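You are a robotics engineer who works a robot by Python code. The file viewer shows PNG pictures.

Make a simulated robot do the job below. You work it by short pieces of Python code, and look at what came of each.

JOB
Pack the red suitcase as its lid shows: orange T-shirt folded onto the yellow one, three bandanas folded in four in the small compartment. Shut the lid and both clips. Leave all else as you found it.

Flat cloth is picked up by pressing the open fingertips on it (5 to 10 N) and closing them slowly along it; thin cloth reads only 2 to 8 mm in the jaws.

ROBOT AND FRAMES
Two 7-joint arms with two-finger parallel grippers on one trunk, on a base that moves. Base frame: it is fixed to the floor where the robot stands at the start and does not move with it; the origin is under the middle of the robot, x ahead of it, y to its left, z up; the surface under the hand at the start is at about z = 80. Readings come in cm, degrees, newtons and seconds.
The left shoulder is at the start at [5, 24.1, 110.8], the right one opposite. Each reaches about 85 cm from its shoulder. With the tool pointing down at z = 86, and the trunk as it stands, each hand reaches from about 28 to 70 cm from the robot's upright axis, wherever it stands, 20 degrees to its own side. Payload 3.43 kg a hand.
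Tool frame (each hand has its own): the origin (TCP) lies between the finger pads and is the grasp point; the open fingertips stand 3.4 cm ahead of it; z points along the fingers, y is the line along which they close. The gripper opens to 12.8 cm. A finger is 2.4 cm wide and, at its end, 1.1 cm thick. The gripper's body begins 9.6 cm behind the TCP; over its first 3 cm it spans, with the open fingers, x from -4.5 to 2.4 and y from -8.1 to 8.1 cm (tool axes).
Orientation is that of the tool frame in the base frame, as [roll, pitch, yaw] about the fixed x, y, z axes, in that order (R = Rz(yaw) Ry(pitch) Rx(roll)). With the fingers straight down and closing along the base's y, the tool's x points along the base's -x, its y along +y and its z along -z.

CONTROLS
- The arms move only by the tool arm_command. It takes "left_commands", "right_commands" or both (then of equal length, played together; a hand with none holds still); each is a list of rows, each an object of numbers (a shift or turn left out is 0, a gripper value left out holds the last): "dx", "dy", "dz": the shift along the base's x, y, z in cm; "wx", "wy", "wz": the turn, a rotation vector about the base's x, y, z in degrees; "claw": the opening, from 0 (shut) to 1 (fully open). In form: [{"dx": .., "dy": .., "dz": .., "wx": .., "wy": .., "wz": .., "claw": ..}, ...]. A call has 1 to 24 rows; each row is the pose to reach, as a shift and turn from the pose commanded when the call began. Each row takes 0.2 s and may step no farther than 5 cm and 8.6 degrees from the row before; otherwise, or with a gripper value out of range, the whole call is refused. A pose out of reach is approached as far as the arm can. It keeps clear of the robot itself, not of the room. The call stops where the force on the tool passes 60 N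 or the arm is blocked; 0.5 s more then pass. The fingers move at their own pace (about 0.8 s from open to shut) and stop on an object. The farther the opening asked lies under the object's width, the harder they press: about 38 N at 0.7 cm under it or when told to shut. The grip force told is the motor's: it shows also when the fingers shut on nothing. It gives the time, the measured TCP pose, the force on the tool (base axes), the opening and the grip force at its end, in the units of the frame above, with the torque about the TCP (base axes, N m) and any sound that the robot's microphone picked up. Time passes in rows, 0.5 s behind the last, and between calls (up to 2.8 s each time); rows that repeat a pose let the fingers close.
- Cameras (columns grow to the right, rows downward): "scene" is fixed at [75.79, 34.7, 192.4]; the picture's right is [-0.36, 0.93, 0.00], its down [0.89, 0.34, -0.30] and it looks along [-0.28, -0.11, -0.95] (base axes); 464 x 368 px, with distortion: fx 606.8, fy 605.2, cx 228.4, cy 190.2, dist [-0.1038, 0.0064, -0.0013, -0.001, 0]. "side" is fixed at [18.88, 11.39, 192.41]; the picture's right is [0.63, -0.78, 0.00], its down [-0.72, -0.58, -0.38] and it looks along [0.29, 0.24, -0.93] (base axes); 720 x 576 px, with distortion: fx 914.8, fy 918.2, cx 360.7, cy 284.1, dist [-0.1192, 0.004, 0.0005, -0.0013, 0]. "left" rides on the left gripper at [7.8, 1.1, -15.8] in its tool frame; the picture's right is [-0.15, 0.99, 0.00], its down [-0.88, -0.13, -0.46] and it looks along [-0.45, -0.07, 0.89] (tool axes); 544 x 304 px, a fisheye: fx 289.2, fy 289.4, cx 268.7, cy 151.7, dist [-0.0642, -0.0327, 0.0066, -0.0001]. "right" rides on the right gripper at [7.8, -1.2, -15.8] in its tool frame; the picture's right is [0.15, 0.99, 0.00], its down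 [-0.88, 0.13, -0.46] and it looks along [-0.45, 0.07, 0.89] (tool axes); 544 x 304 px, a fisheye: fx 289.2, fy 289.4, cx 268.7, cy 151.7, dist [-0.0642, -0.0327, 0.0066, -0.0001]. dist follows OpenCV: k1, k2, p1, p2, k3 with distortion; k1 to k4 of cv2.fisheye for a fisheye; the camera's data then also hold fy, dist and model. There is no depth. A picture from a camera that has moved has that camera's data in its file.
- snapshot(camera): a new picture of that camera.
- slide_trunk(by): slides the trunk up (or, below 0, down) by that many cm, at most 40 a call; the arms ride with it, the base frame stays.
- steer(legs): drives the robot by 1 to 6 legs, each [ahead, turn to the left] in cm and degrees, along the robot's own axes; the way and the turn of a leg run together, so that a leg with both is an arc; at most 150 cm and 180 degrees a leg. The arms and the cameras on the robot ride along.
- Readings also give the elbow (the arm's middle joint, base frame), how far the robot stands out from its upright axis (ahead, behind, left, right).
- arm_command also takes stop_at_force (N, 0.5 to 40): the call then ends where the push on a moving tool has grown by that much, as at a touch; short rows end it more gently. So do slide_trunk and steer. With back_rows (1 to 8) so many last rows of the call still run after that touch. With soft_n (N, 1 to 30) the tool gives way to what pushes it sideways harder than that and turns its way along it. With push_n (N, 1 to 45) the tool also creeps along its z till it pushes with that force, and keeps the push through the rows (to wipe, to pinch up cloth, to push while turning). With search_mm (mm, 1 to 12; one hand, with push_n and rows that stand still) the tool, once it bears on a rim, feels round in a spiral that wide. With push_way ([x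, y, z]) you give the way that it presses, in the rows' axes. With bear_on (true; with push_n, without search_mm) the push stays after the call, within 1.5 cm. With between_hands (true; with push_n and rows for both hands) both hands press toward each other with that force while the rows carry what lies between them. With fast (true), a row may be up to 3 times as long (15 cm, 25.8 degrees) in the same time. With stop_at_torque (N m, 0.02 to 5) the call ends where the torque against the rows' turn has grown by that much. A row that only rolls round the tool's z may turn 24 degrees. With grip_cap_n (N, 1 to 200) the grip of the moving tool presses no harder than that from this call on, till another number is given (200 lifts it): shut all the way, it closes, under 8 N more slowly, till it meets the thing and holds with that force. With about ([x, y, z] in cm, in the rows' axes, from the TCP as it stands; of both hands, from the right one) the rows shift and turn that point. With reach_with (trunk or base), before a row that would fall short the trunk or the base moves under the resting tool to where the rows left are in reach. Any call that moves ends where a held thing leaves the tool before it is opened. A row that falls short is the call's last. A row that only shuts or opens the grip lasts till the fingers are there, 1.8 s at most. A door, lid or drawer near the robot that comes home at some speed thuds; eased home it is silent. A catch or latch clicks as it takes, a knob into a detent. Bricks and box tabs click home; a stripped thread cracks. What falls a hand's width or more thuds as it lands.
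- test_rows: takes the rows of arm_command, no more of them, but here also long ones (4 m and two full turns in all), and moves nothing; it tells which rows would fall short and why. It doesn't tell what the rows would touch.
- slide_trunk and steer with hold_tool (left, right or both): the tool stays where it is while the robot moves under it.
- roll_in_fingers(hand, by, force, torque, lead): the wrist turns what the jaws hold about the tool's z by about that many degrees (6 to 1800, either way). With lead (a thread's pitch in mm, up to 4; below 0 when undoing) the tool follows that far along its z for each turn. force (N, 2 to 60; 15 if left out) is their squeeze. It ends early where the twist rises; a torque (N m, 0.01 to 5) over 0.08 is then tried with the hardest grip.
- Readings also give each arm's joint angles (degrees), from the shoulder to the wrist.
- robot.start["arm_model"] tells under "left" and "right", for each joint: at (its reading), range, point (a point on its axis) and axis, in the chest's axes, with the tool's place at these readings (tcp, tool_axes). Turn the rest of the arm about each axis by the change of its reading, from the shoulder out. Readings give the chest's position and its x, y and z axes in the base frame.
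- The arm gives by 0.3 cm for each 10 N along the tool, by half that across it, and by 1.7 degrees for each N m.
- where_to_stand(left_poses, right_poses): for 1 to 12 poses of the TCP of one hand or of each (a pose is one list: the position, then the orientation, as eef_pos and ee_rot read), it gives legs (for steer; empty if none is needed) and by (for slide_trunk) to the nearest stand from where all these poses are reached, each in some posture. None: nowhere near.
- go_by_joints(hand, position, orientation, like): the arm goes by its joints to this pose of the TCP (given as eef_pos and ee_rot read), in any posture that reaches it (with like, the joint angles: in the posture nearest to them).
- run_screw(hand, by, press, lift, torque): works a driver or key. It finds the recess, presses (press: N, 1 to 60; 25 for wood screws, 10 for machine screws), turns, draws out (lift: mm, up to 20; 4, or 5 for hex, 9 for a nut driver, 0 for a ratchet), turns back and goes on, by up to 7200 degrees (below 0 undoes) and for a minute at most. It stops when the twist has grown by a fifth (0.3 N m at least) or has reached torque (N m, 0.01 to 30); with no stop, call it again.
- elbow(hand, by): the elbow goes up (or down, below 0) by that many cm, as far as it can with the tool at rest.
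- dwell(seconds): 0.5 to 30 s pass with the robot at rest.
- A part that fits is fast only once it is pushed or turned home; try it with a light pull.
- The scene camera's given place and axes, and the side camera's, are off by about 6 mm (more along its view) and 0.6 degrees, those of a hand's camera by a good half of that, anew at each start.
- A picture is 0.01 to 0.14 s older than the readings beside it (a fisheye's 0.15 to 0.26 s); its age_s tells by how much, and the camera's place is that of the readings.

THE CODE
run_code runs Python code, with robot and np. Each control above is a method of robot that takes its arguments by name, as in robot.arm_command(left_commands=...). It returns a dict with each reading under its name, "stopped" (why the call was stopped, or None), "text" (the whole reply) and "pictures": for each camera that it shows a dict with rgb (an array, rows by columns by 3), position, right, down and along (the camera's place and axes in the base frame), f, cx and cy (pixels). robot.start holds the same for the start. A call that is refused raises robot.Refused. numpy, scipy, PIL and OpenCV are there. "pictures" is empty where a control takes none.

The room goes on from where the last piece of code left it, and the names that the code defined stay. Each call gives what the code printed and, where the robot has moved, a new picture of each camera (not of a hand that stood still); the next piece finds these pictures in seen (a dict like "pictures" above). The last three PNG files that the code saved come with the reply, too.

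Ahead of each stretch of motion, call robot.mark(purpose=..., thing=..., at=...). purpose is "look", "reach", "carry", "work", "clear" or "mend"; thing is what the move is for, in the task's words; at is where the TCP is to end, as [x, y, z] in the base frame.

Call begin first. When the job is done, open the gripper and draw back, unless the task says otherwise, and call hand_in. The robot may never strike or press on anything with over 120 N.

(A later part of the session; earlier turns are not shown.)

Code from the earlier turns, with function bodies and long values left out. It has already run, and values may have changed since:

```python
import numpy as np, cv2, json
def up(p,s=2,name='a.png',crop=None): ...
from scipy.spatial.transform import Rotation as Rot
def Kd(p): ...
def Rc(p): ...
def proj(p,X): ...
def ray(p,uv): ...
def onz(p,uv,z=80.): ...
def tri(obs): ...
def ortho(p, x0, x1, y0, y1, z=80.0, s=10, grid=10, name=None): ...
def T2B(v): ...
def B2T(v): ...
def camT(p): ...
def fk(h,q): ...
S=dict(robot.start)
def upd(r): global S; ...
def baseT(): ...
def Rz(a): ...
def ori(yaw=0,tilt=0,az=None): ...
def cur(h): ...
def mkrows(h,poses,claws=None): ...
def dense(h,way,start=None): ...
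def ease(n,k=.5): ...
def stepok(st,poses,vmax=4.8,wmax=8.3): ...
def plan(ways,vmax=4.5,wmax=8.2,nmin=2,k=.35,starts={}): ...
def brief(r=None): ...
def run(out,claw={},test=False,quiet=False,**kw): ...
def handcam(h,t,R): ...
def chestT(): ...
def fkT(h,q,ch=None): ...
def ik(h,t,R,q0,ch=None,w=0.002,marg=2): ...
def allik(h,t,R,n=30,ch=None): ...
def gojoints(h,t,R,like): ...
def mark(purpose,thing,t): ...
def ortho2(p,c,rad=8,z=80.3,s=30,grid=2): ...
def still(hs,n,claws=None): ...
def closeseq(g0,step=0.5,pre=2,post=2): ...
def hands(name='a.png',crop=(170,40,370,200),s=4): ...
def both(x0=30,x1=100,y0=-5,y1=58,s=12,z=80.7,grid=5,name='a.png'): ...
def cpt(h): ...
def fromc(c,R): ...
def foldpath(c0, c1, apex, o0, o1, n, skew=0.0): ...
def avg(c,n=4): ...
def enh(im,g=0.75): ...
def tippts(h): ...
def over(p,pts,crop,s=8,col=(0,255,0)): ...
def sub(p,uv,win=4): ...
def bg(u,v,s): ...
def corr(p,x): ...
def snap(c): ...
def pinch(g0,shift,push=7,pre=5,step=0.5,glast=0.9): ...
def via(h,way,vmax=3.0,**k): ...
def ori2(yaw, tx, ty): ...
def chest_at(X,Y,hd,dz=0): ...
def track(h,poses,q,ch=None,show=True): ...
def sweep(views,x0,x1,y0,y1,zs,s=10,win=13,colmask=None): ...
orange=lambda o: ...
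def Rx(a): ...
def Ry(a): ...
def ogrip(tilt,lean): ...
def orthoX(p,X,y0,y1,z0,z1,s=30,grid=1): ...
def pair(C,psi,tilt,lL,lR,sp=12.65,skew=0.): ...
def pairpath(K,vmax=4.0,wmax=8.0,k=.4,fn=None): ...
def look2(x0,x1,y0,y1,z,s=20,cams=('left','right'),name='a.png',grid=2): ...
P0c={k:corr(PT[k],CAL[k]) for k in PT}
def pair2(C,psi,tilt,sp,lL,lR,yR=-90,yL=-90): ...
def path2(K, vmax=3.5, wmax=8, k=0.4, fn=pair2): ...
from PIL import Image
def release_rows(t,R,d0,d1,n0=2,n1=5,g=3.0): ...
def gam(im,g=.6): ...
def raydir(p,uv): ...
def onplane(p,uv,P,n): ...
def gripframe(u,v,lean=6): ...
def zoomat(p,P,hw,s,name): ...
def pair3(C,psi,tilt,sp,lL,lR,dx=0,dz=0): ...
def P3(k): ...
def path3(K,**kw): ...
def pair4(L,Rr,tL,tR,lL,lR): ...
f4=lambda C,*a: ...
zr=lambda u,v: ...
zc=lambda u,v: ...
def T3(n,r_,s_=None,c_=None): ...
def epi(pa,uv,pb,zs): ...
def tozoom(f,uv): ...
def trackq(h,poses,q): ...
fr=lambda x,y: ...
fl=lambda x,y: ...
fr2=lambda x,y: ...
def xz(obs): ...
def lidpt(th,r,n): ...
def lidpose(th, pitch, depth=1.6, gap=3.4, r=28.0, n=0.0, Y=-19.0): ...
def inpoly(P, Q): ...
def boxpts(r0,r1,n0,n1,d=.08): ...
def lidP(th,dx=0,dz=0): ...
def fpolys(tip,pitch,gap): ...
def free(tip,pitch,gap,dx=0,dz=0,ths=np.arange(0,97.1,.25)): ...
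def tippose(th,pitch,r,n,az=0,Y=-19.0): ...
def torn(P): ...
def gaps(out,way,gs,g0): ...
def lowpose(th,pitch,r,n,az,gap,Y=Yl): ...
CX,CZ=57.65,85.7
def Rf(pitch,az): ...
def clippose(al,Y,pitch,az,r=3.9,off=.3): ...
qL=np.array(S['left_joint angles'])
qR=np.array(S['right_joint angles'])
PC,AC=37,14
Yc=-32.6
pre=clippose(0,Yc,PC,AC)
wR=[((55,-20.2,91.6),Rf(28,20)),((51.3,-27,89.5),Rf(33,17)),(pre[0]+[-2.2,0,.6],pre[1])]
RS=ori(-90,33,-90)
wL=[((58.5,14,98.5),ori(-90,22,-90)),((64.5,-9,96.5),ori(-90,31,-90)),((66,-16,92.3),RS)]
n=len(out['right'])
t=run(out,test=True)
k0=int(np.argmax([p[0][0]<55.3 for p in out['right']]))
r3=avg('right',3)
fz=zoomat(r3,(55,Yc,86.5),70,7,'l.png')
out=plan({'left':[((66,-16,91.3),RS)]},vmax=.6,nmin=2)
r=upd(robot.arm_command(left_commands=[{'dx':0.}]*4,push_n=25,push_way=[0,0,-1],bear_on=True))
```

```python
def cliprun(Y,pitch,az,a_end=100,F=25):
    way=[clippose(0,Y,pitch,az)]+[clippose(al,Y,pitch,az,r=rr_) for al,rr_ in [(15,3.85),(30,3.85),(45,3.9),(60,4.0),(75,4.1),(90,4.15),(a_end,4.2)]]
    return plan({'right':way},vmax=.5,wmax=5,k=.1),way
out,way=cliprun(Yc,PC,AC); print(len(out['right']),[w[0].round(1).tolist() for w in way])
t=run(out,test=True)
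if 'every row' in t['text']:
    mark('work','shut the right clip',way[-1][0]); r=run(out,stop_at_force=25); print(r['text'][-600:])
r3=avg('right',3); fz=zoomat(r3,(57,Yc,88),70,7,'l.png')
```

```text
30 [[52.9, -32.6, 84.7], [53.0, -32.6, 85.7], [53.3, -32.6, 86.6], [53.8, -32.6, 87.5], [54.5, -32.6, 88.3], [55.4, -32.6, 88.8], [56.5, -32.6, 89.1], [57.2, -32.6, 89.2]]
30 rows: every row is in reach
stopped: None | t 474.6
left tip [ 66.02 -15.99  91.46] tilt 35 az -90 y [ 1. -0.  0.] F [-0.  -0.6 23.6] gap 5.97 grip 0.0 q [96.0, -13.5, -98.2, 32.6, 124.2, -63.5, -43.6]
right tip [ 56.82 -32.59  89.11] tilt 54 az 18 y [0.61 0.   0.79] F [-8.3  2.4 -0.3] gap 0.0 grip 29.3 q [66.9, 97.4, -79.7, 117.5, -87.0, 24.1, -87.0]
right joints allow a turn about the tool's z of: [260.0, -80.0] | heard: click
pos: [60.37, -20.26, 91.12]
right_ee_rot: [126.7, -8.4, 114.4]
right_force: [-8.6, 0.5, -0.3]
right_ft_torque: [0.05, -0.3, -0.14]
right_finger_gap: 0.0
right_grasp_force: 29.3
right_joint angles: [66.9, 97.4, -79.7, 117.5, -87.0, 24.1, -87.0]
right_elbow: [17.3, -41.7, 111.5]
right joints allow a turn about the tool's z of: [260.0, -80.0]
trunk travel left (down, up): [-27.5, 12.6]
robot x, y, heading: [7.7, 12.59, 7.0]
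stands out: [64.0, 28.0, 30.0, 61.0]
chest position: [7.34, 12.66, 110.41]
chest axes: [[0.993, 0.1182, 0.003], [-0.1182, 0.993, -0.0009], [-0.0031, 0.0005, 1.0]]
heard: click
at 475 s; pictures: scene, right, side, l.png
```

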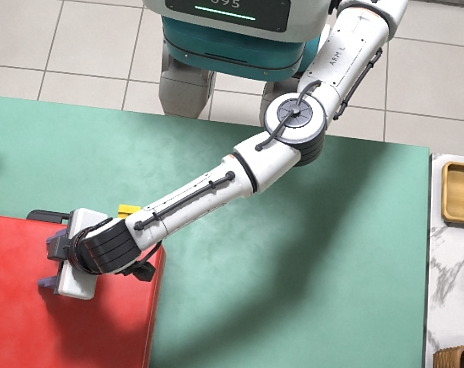

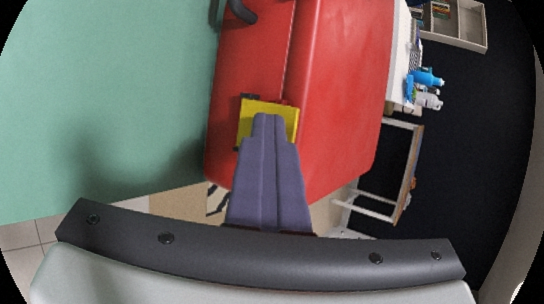

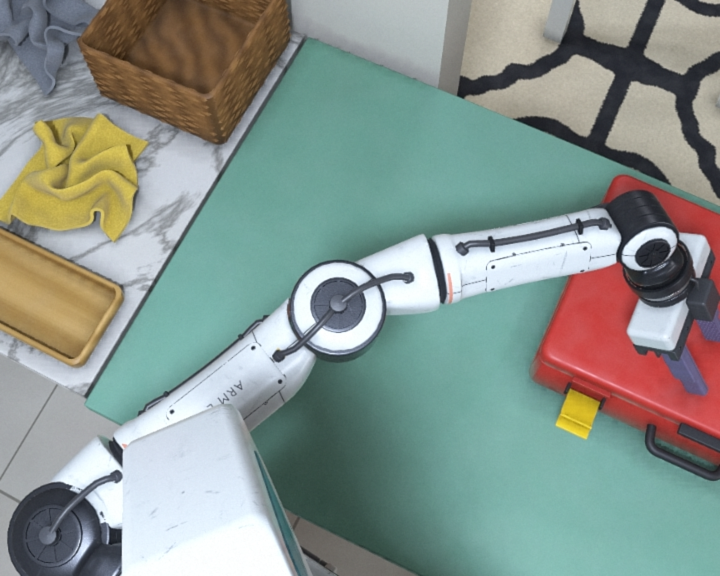

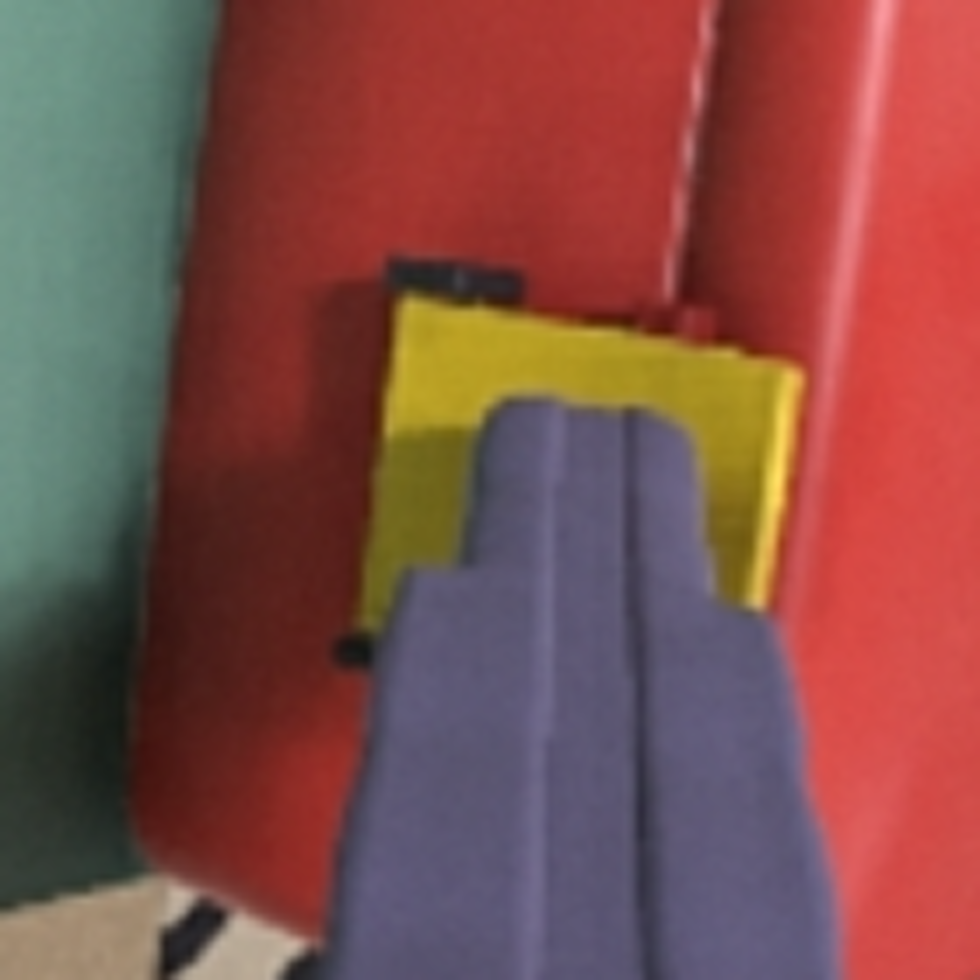

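```python
Yc2=-4.65
tR,RR_=cur('right')
for pitch,az in [(37,30),(37,38),(42,30),(42,38)]:
    pre=clippose(0,Yc2,pitch,az)
    w=[(tR+[-3.5,1,.5],RR_),((51,-18,89),Rf(pitch,(az+14)/2+4)),((50,-8,87),pre[1]),(pre[0]+[-2.0,-.3,.4],pre[1])]+[clippose(al,Yc2,pitch,az) for al in (0,45,100)]
    o=plan({'right':w},vmax=3,wmax=8); print(pitch,az); t=run(o,test=True); q,e=trackq('right',o['right'],np.array(S['right_joint angles'])); print(q.round(0),round(e,2))
```

```text
37 30
17 rows: every row is in reach
[  66.   68.  -81.  134. -142.   36.  -26.] 0.9
37 38
17 rows: every row is in reach
[  67.   71.  -83.  129. -124.   23.  -44.] 0.0
42 30
17 rows: every row is in reach
[  67.   67.  -78.  133. -129.   40.  -32.] 0.54
42 38
17 rows: every row is in reach
[  67.   70.  -80.  128. -112.   28.  -51.] 0.0
at 475 s; pictures: scene, side
```

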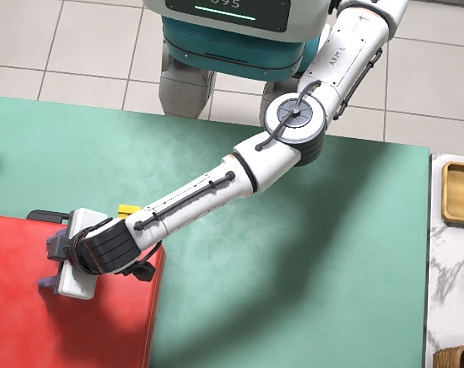

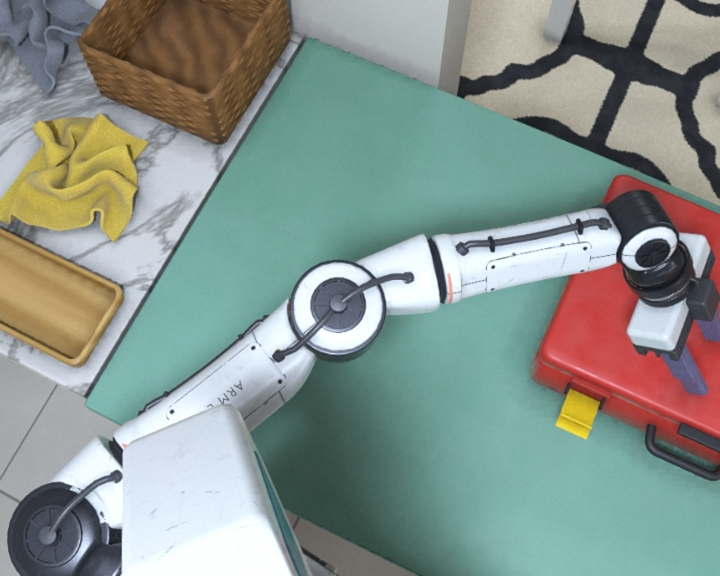

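```python
PC2,AC2=37,36; Yc2=-3.9
mark('reach','left clip',clippose(0,Yc2,PC2,AC2)[0])
out=plan({'right':[(tR+[-2.8,.6,.6],RR_),((52.5,-26,90.5),Rf(37,18))]},vmax=2.5,wmax=6); r=run(out)
r4=avg('right',3); fz=zoomat(r4,(57.5,Yc,88),60,8,'l.png')
for nm,P in [('tip +Y',(57.45,-30.6,90.7)),('tip -Y',(57.45,-34.6,90.7)),('hinge +Y',(57.45,-30.6,85.6))]: print(nm,tozoom(fz,proj(r4,np.array([P]))[0]).round())
```

```text
stopped: None | t 476.1
left tip [ 66.02 -15.98  91.45] tilt 34 az -90 y [ 1. -0.  0.] F [-1.2  0.2 24.5] gap 5.97 grip 0.0 q [95.9, -13.4, -98.3, 32.9, 124.1, -63.3, -43.5]
right tip [ 52.81 -26.04  90.56] tilt 55 az 22 y [ 0.6  -0.01  0.8 ] F [ 0.5 -0.  -0.8] gap 0.0 grip 29.7 q [69.3, 102.9, -82.7, 131.4, -98.2, 22.0, -73.3]
right joints allow a turn about the tool's z of: [240.0, -100.0]
tip +Y [707. 379.]
tip -Y [649. 712.]
hinge +Y [344. 266.]
at 476 s; pictures: scene, right, side, l.png
```

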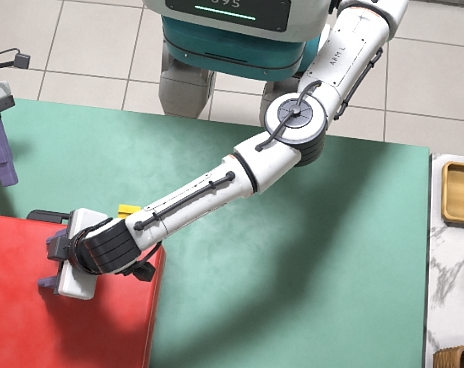

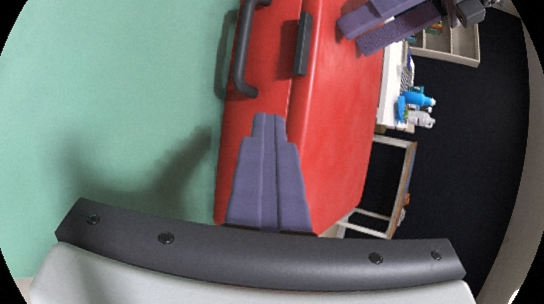

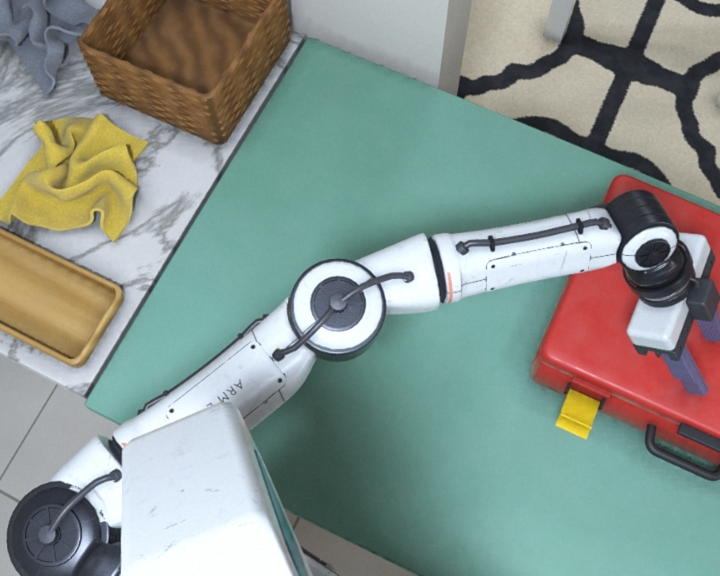

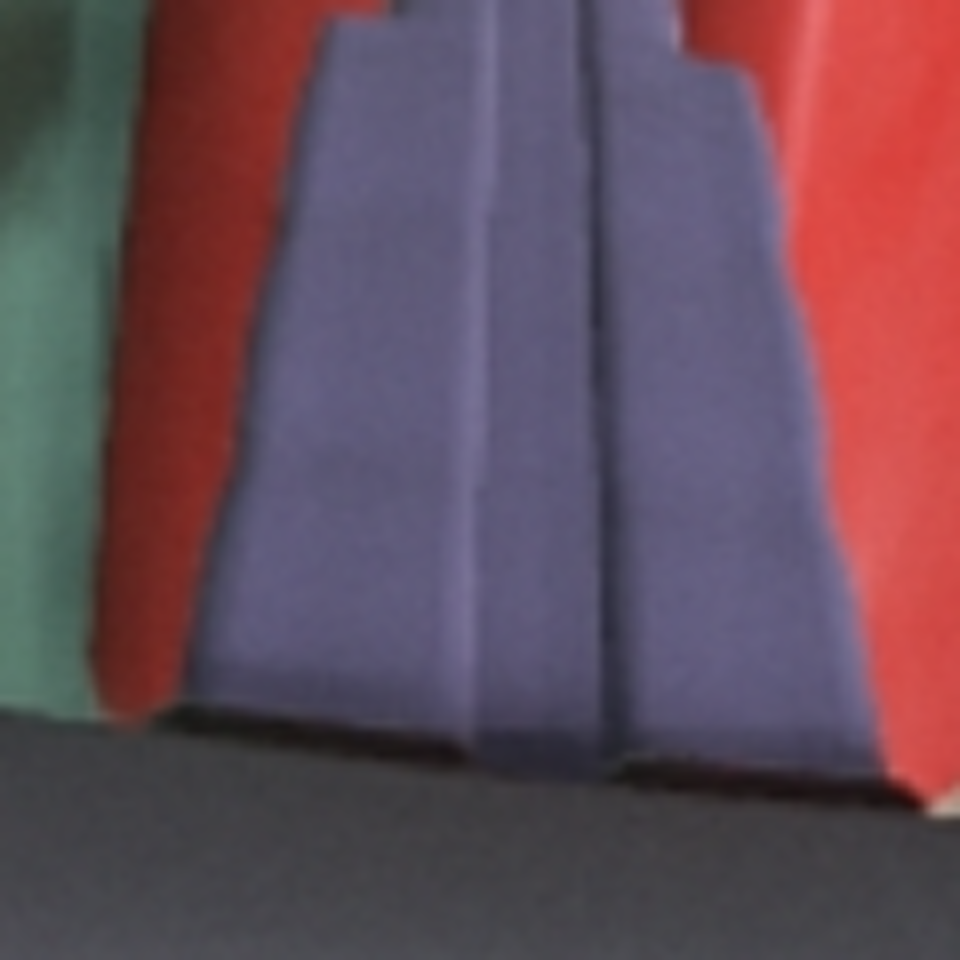

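```python
pre=clippose(0,Yc2,PC2,AC2)
out=plan({'right':[((51,-16,89.3),Rf(37,28)),((50,-7.5,87),pre[1]),(pre[0]+[-2.0,-.5,.4],pre[1])]},vmax=3.2,wmax=7)
t=run(out,test=True)
if 'every row' in t['text']: r=run(out)
r4=avg('right',3); fz=zoomat(r4,(55,-4.65,86.5),70,7,'l.png'); print(pre[0])
for nm,P in [('tip +Y',(52.82,-2.67,86.7)),('tip -Y',(52.82,-6.65,86.7))]: print(nm,tozoom(fz,proj(r4,np.array([P]))[0]).round())
```

```text
9 rows: every row is in reach
stopped: None | t 478.3
left tip [ 66.02 -15.98  91.45] tilt 34 az -90 y [ 1. -0.  0.] F [-1.3 -0.1 24.1] gap 5.97 grip 0.0 q [96.0, -13.4, -98.3, 32.9, 124.1, -63.3, -43.4]
right tip [50.72 -4.33 85.26] tilt 61 az 43 y [0.6 0.  0.8] F [ 1.  -0.4 -2. ] gap 0.0 grip 29.5 q [55.7, 76.7, -85.1, 139.0, -156.0, 22.4, -21.3]
right joints allow a turn about the tool's z of: [270.0, -160.0]
[52.6185773  -3.9        84.87523893]
tip +Y [449. 273.]
tip -Y [406. 637.]
at 478 s; pictures: scene, right, side, l.png
```

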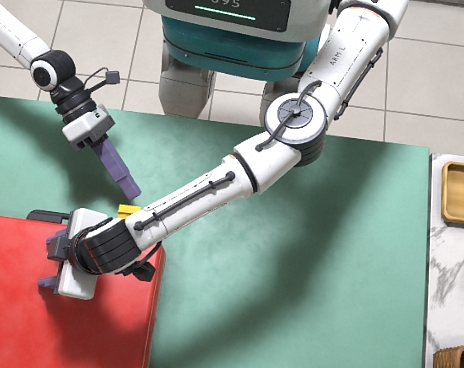

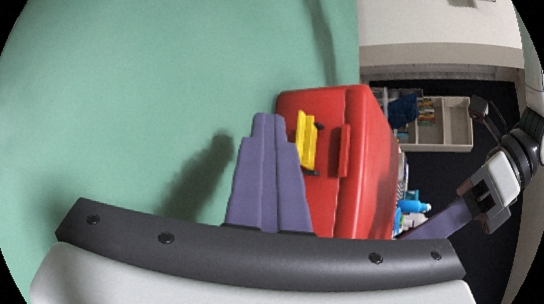

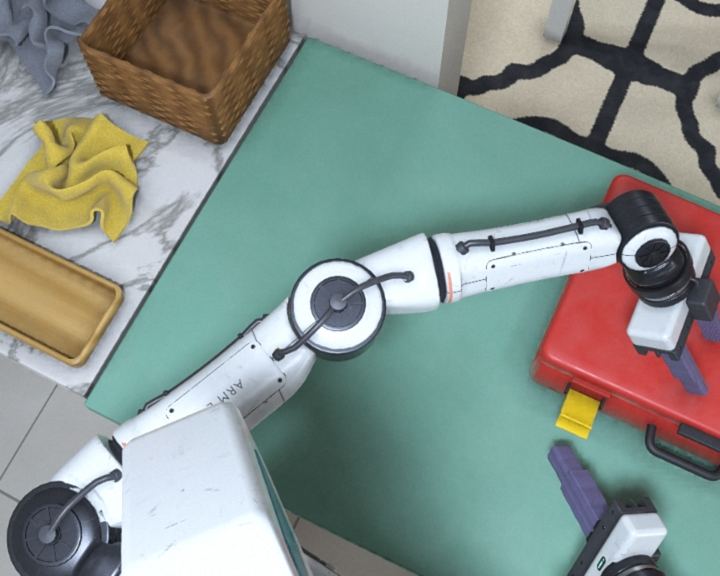

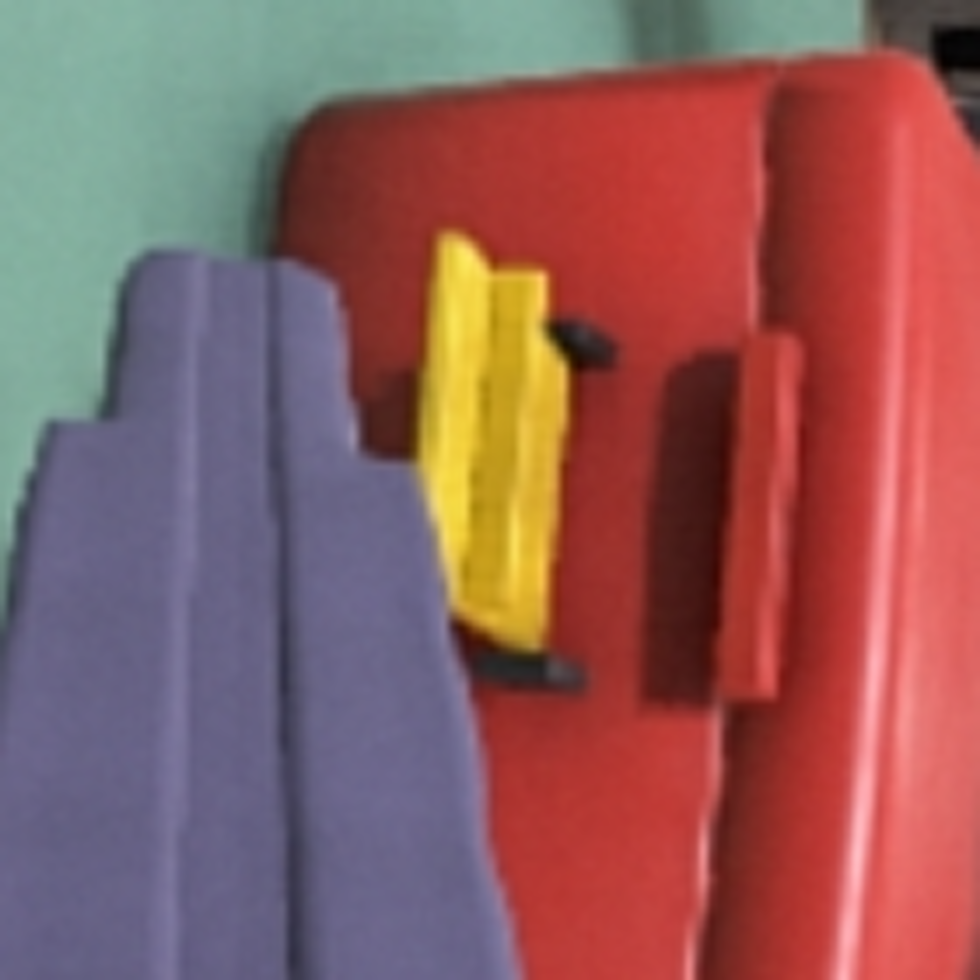

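```python
out,way=cliprun(-3.8,PC2,AC2,a_end=102)
t=run(out,test=True)
if 'every row' in t['text']:
    mark('work','shut the left clip',way[-1][0]); r=run(out,stop_at_force=25)
r4=avg('right',3); fz=zoomat(r4,(57,-4.65,88),70,7,'l.png'); print(way[-1][0])
```

```text
27 rows: every row is in reach
stopped: None | t 484.4
left tip [ 66.02 -15.98  91.45] tilt 34 az -90 y [ 1. -0.  0.] F [ 0.5 -0.3 23.9] gap 5.97 grip 0.1 q [96.0, -13.5, -98.2, 32.6, 124.2, -63.5, -43.6]
right tip [56.64 -3.77 89.4 ] tilt 61 az 43 y [0.61 0.   0.79] F [-11.8  -1.3  -1. ] gap 0.0 grip 29.2 q [73.4, 69.6, -89.2, 131.4, -132.1, 25.6, -33.5]
right joints allow a turn about the tool's z of: [270.0, -180.0] | heard: click
[57.09836212 -3.8        89.34583236]
at 484 s; pictures: scene, right, side, l.png
```

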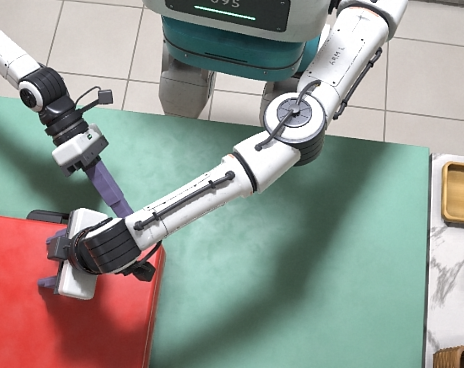

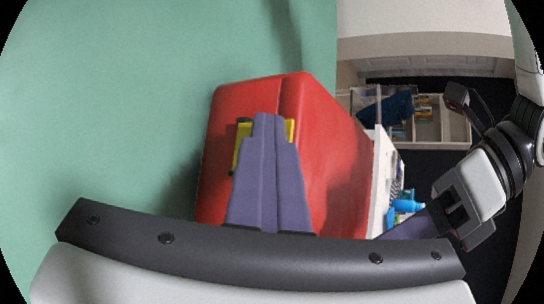

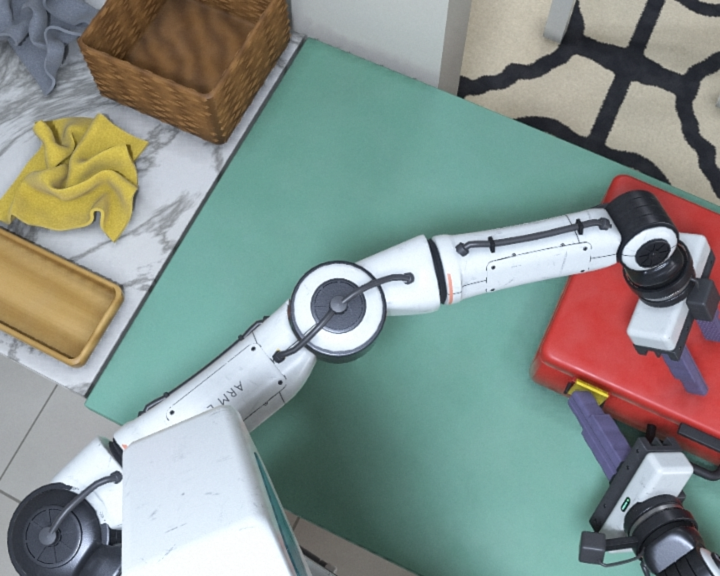

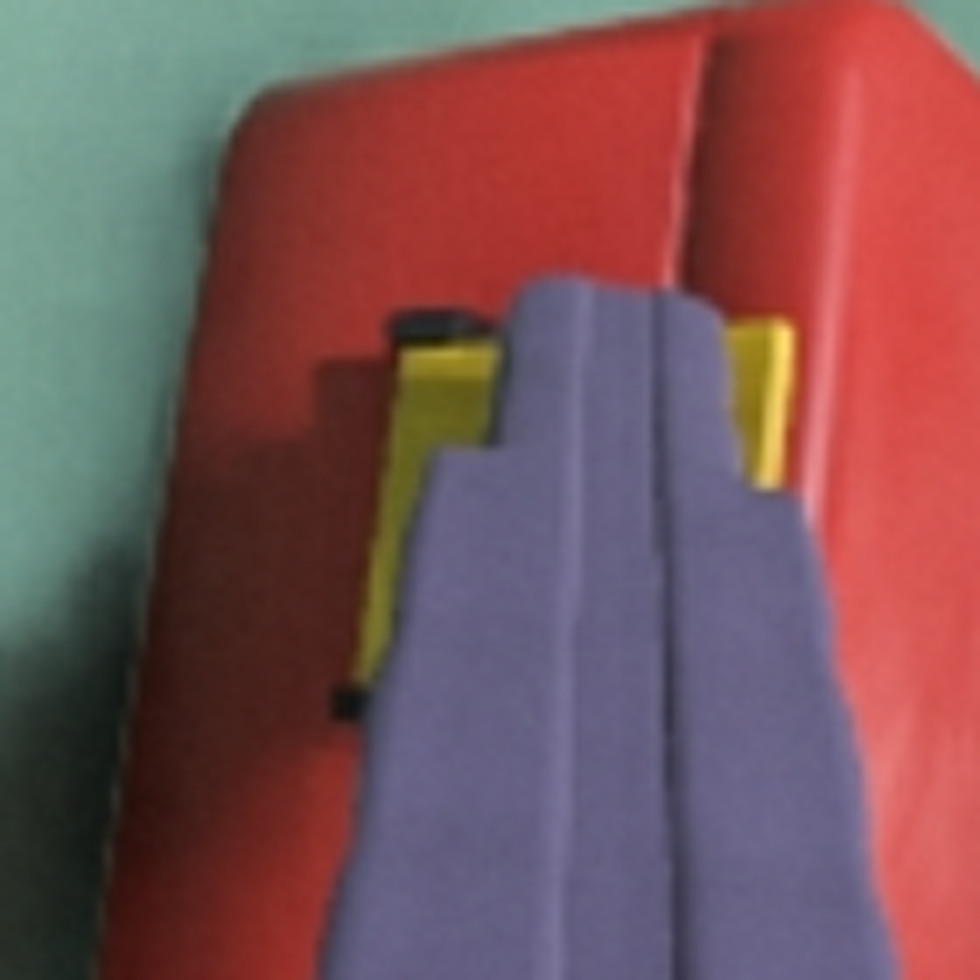

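```python
tR,RR_=cur('right'); tL,RL_=cur('left')
wR=[(tR+[-3,-2,1.2],RR_),((49.5,-17,94),Rf(42,26)),((47.5,-27,96),Rf(42,18))]
wL=[(tL+[-.3,2,4.5],RL_),((61,5,100),ori(-90,24,-90)),((54,28,100),ori(-90,12,-90))]
out=plan({'right':wR,'left':wL},vmax=4,wmax=7); n=len(out['right'])
t=run(out,test=True)
if 'every row' in t['text']:
    mark('clear','suitcase',(47.5,-27,96))
    r=run(out,claw={'right':[0]*5+[.7]*(n-5),'left':[None]*3+[.7]*(n-3)})
r5=avg('right',4); Image.fromarray(cv2.resize(r5['rgb'],None,fx=2.5,fy=2.5,interpolation=cv2.INTER_CUBIC)).save('l.png')
a=avg('side',3); b=avg('scene',3); f3=zoomat(a,(58,-5,88),55,9,'za.png'); fb=zoomat(b,(58,-5,88),40,12,'zb.png')
```

```text
16 rows: every row is in reach
stopped: None | t 488.7
left tip [54.   27.93 98.53] tilt 11 az -89 y [1. 0. 0.] F [-0.2 -1.6  0.1] gap 8.96 grip 0.0 q [125.4, 56.4, -106.6, 108.4, 118.1, -87.5, -33.0]
right tip [ 48.   -27.01  96.  ] tilt 51 az 23 y [ 0.67 -0.    0.75] F [ 1.1  1.2 -1.3] gap 8.95 grip 0.0 q [87.1, 112.1, -81.5, 135.4, -78.5, 43.1, -83.3]
left joints allow a turn about the tool's z of: [140.0, -220.0] | right joints allow a turn about the tool's z of: [260.0, -90.0]
at 489 s; pictures: scene, right, left, side, l.png, za.png, zb.png
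```

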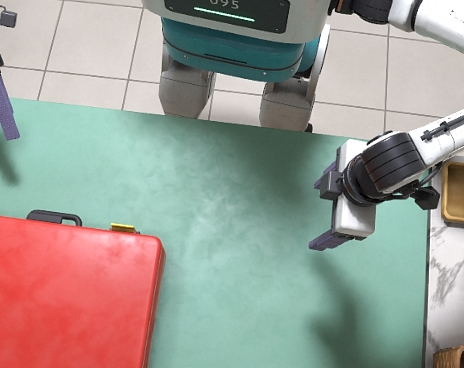

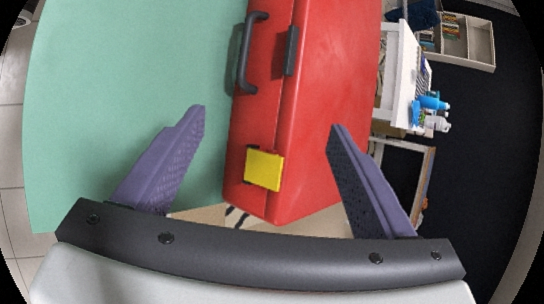

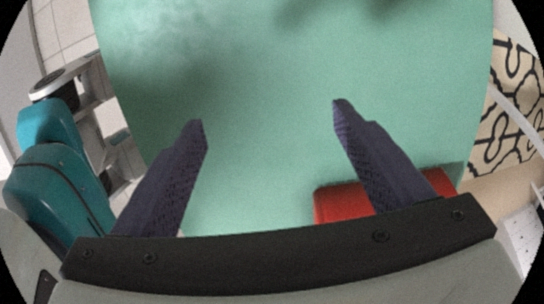

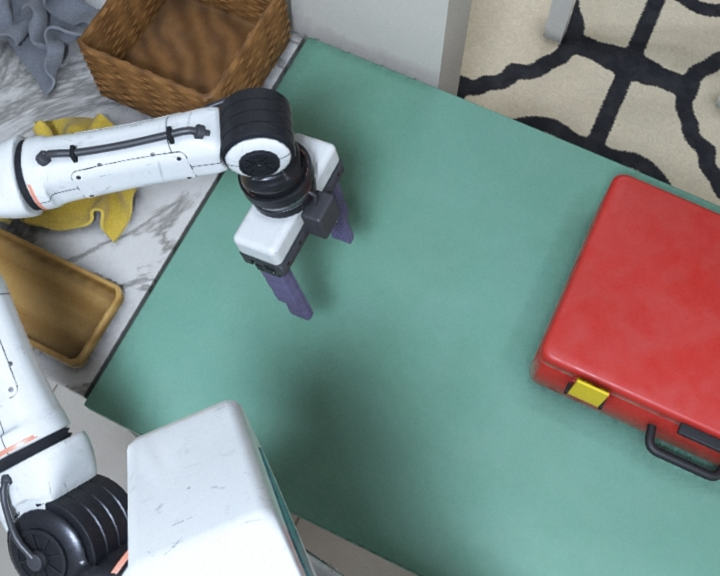

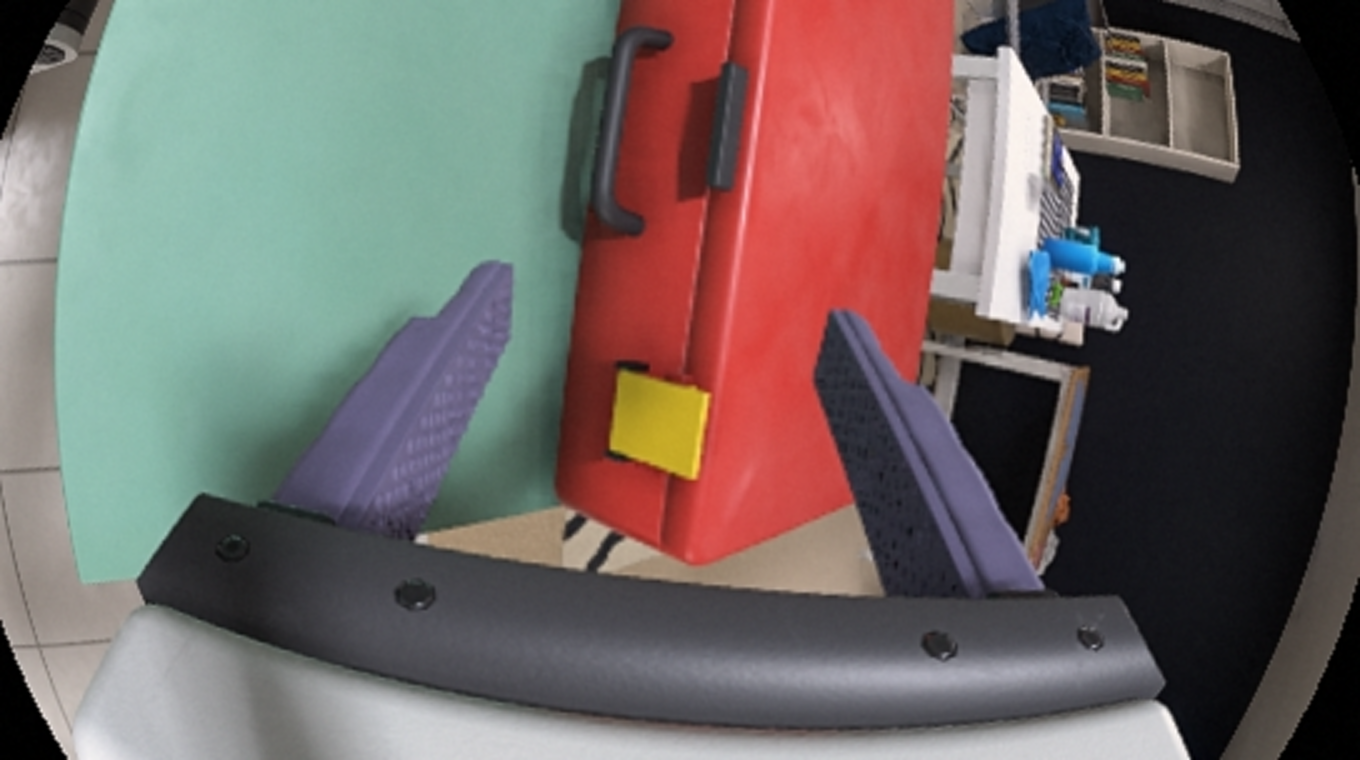

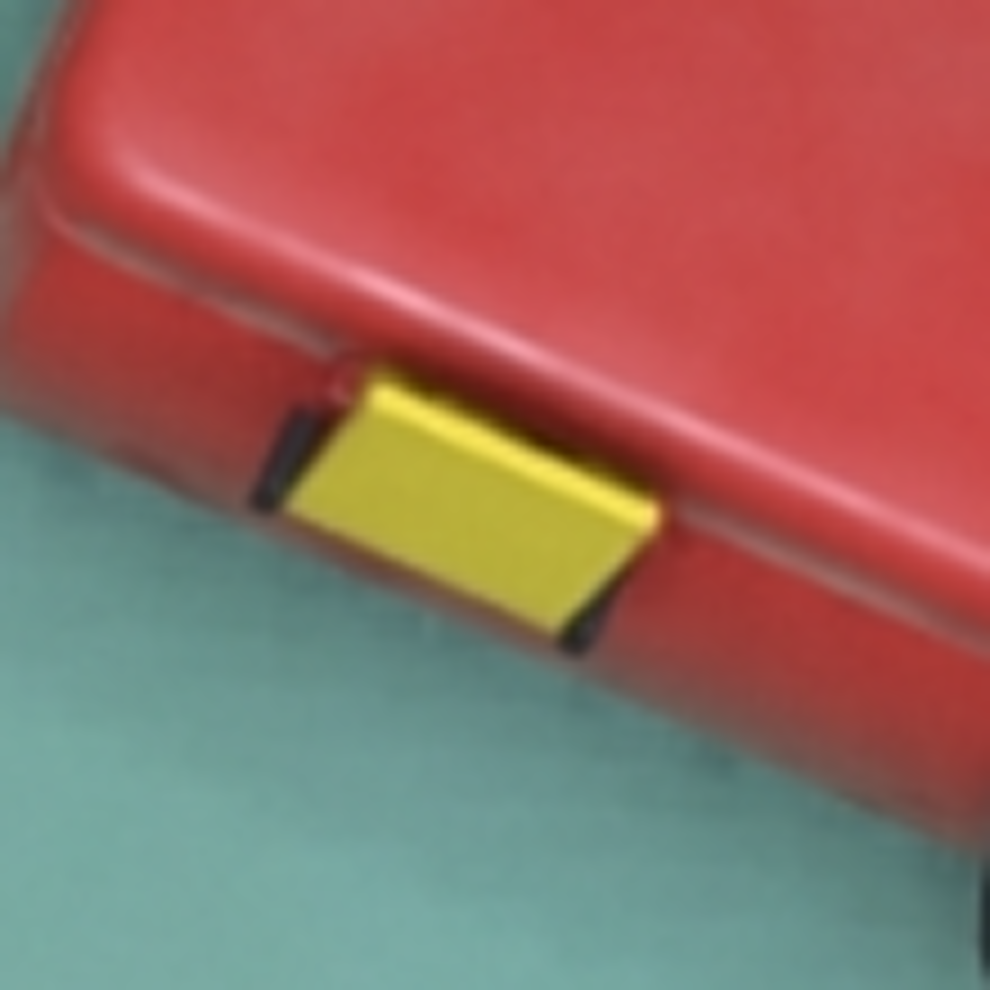

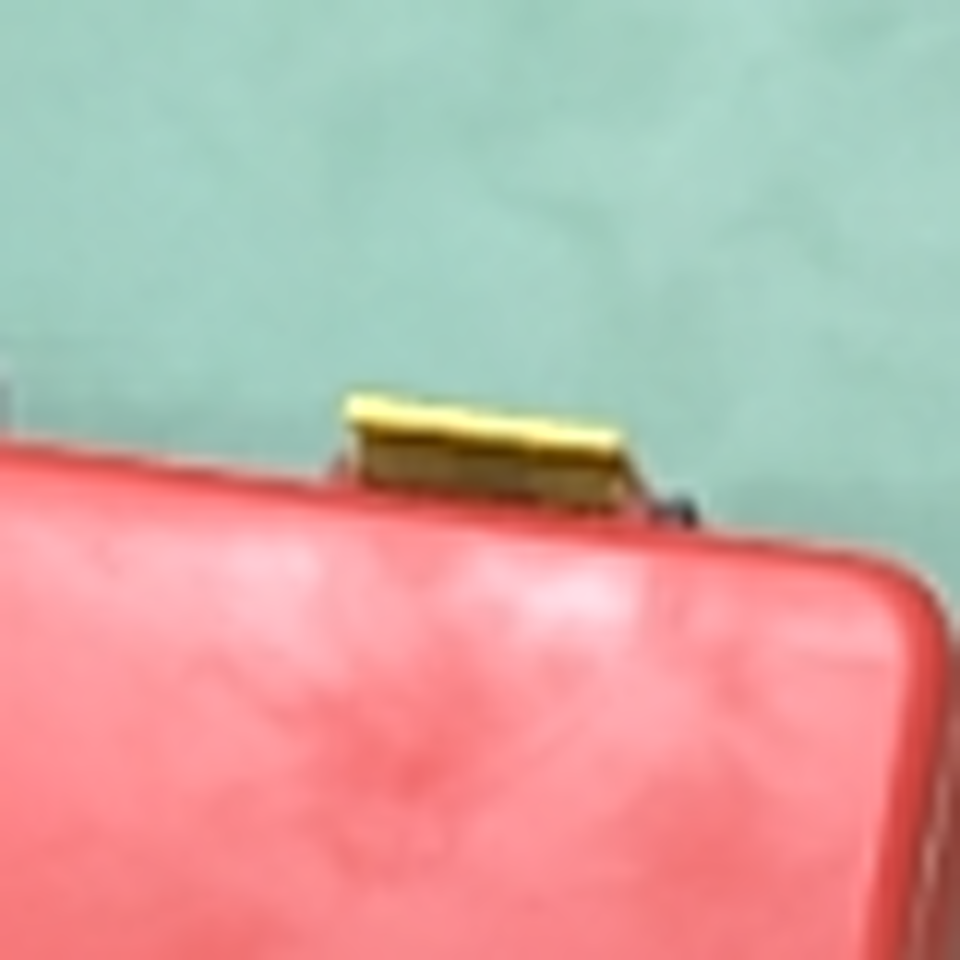

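```python
for nm,ua,ub in [('top +Y',(372,385),(622,437)),('top -Y',(660,512),(347,403))]:
    P,e=tri([(a,f3(*ua)),(b,fb(*ub))]); print('left clip',nm,P.round(2),e)
print('left clip lower outer corner',onz(a,f3(283,510),85.6).round(2))
fz=zoomat(r5,(57.5,Yc,88),35,12,'l.png')
for nm,P in [('tip +Y',(57.5,-30.6,90.9)),('tip -Y',(57.5,-34.6,90.9)),('hinge +Y',(57.4,-30.6,85.6)),('hinge -Y',(57.4,-34.6,85.6))]: print(nm,tozoom(fz,proj(r5,np.array([P]))[0]).round())
Image.fromarray(np.hstack([P0c['side']['rgb'],a['rgb']])).save('a.png')
```

```text
left clip top +Y [57.62 -2.61 90.91] [0.06, 0.06]
left clip top -Y [57.64 -6.61 90.96] [0.04, 0.04]
left clip lower outer corner [57.42 -2.7  85.6 ]
tip +Y [699. 291.]
tip -Y [632. 707.]
hinge +Y [274. 172.]
hinge -Y [223. 554.]
at 489 s; pictures: l.png, a.png
```

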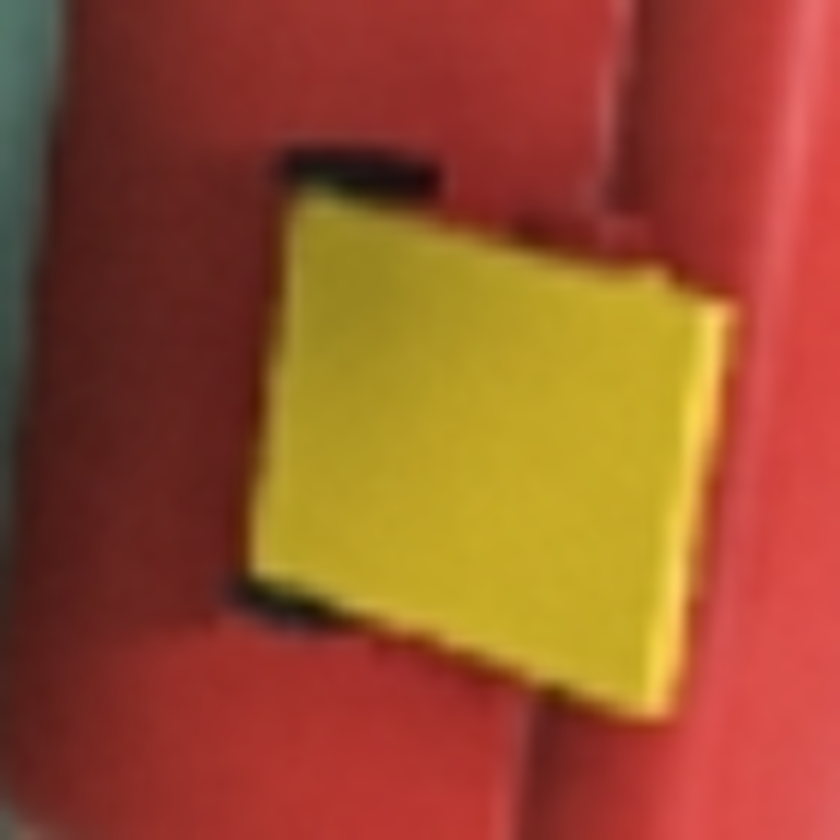

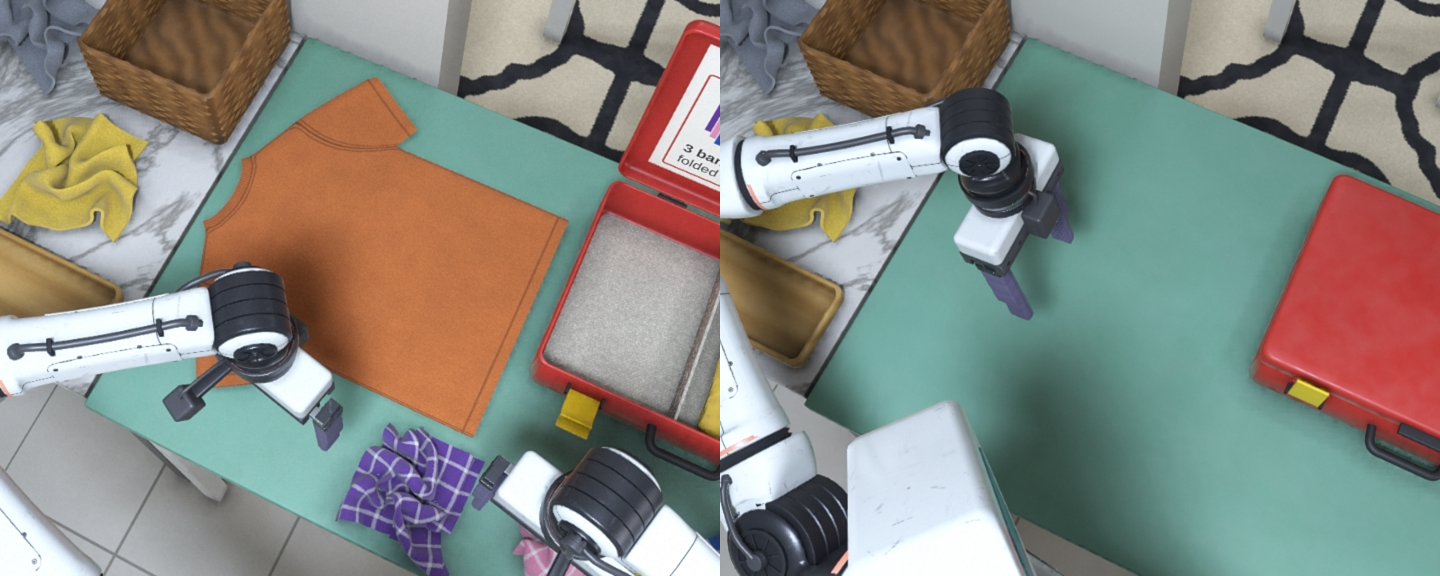

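Request:
hand_in()

```text
Handed in.
```

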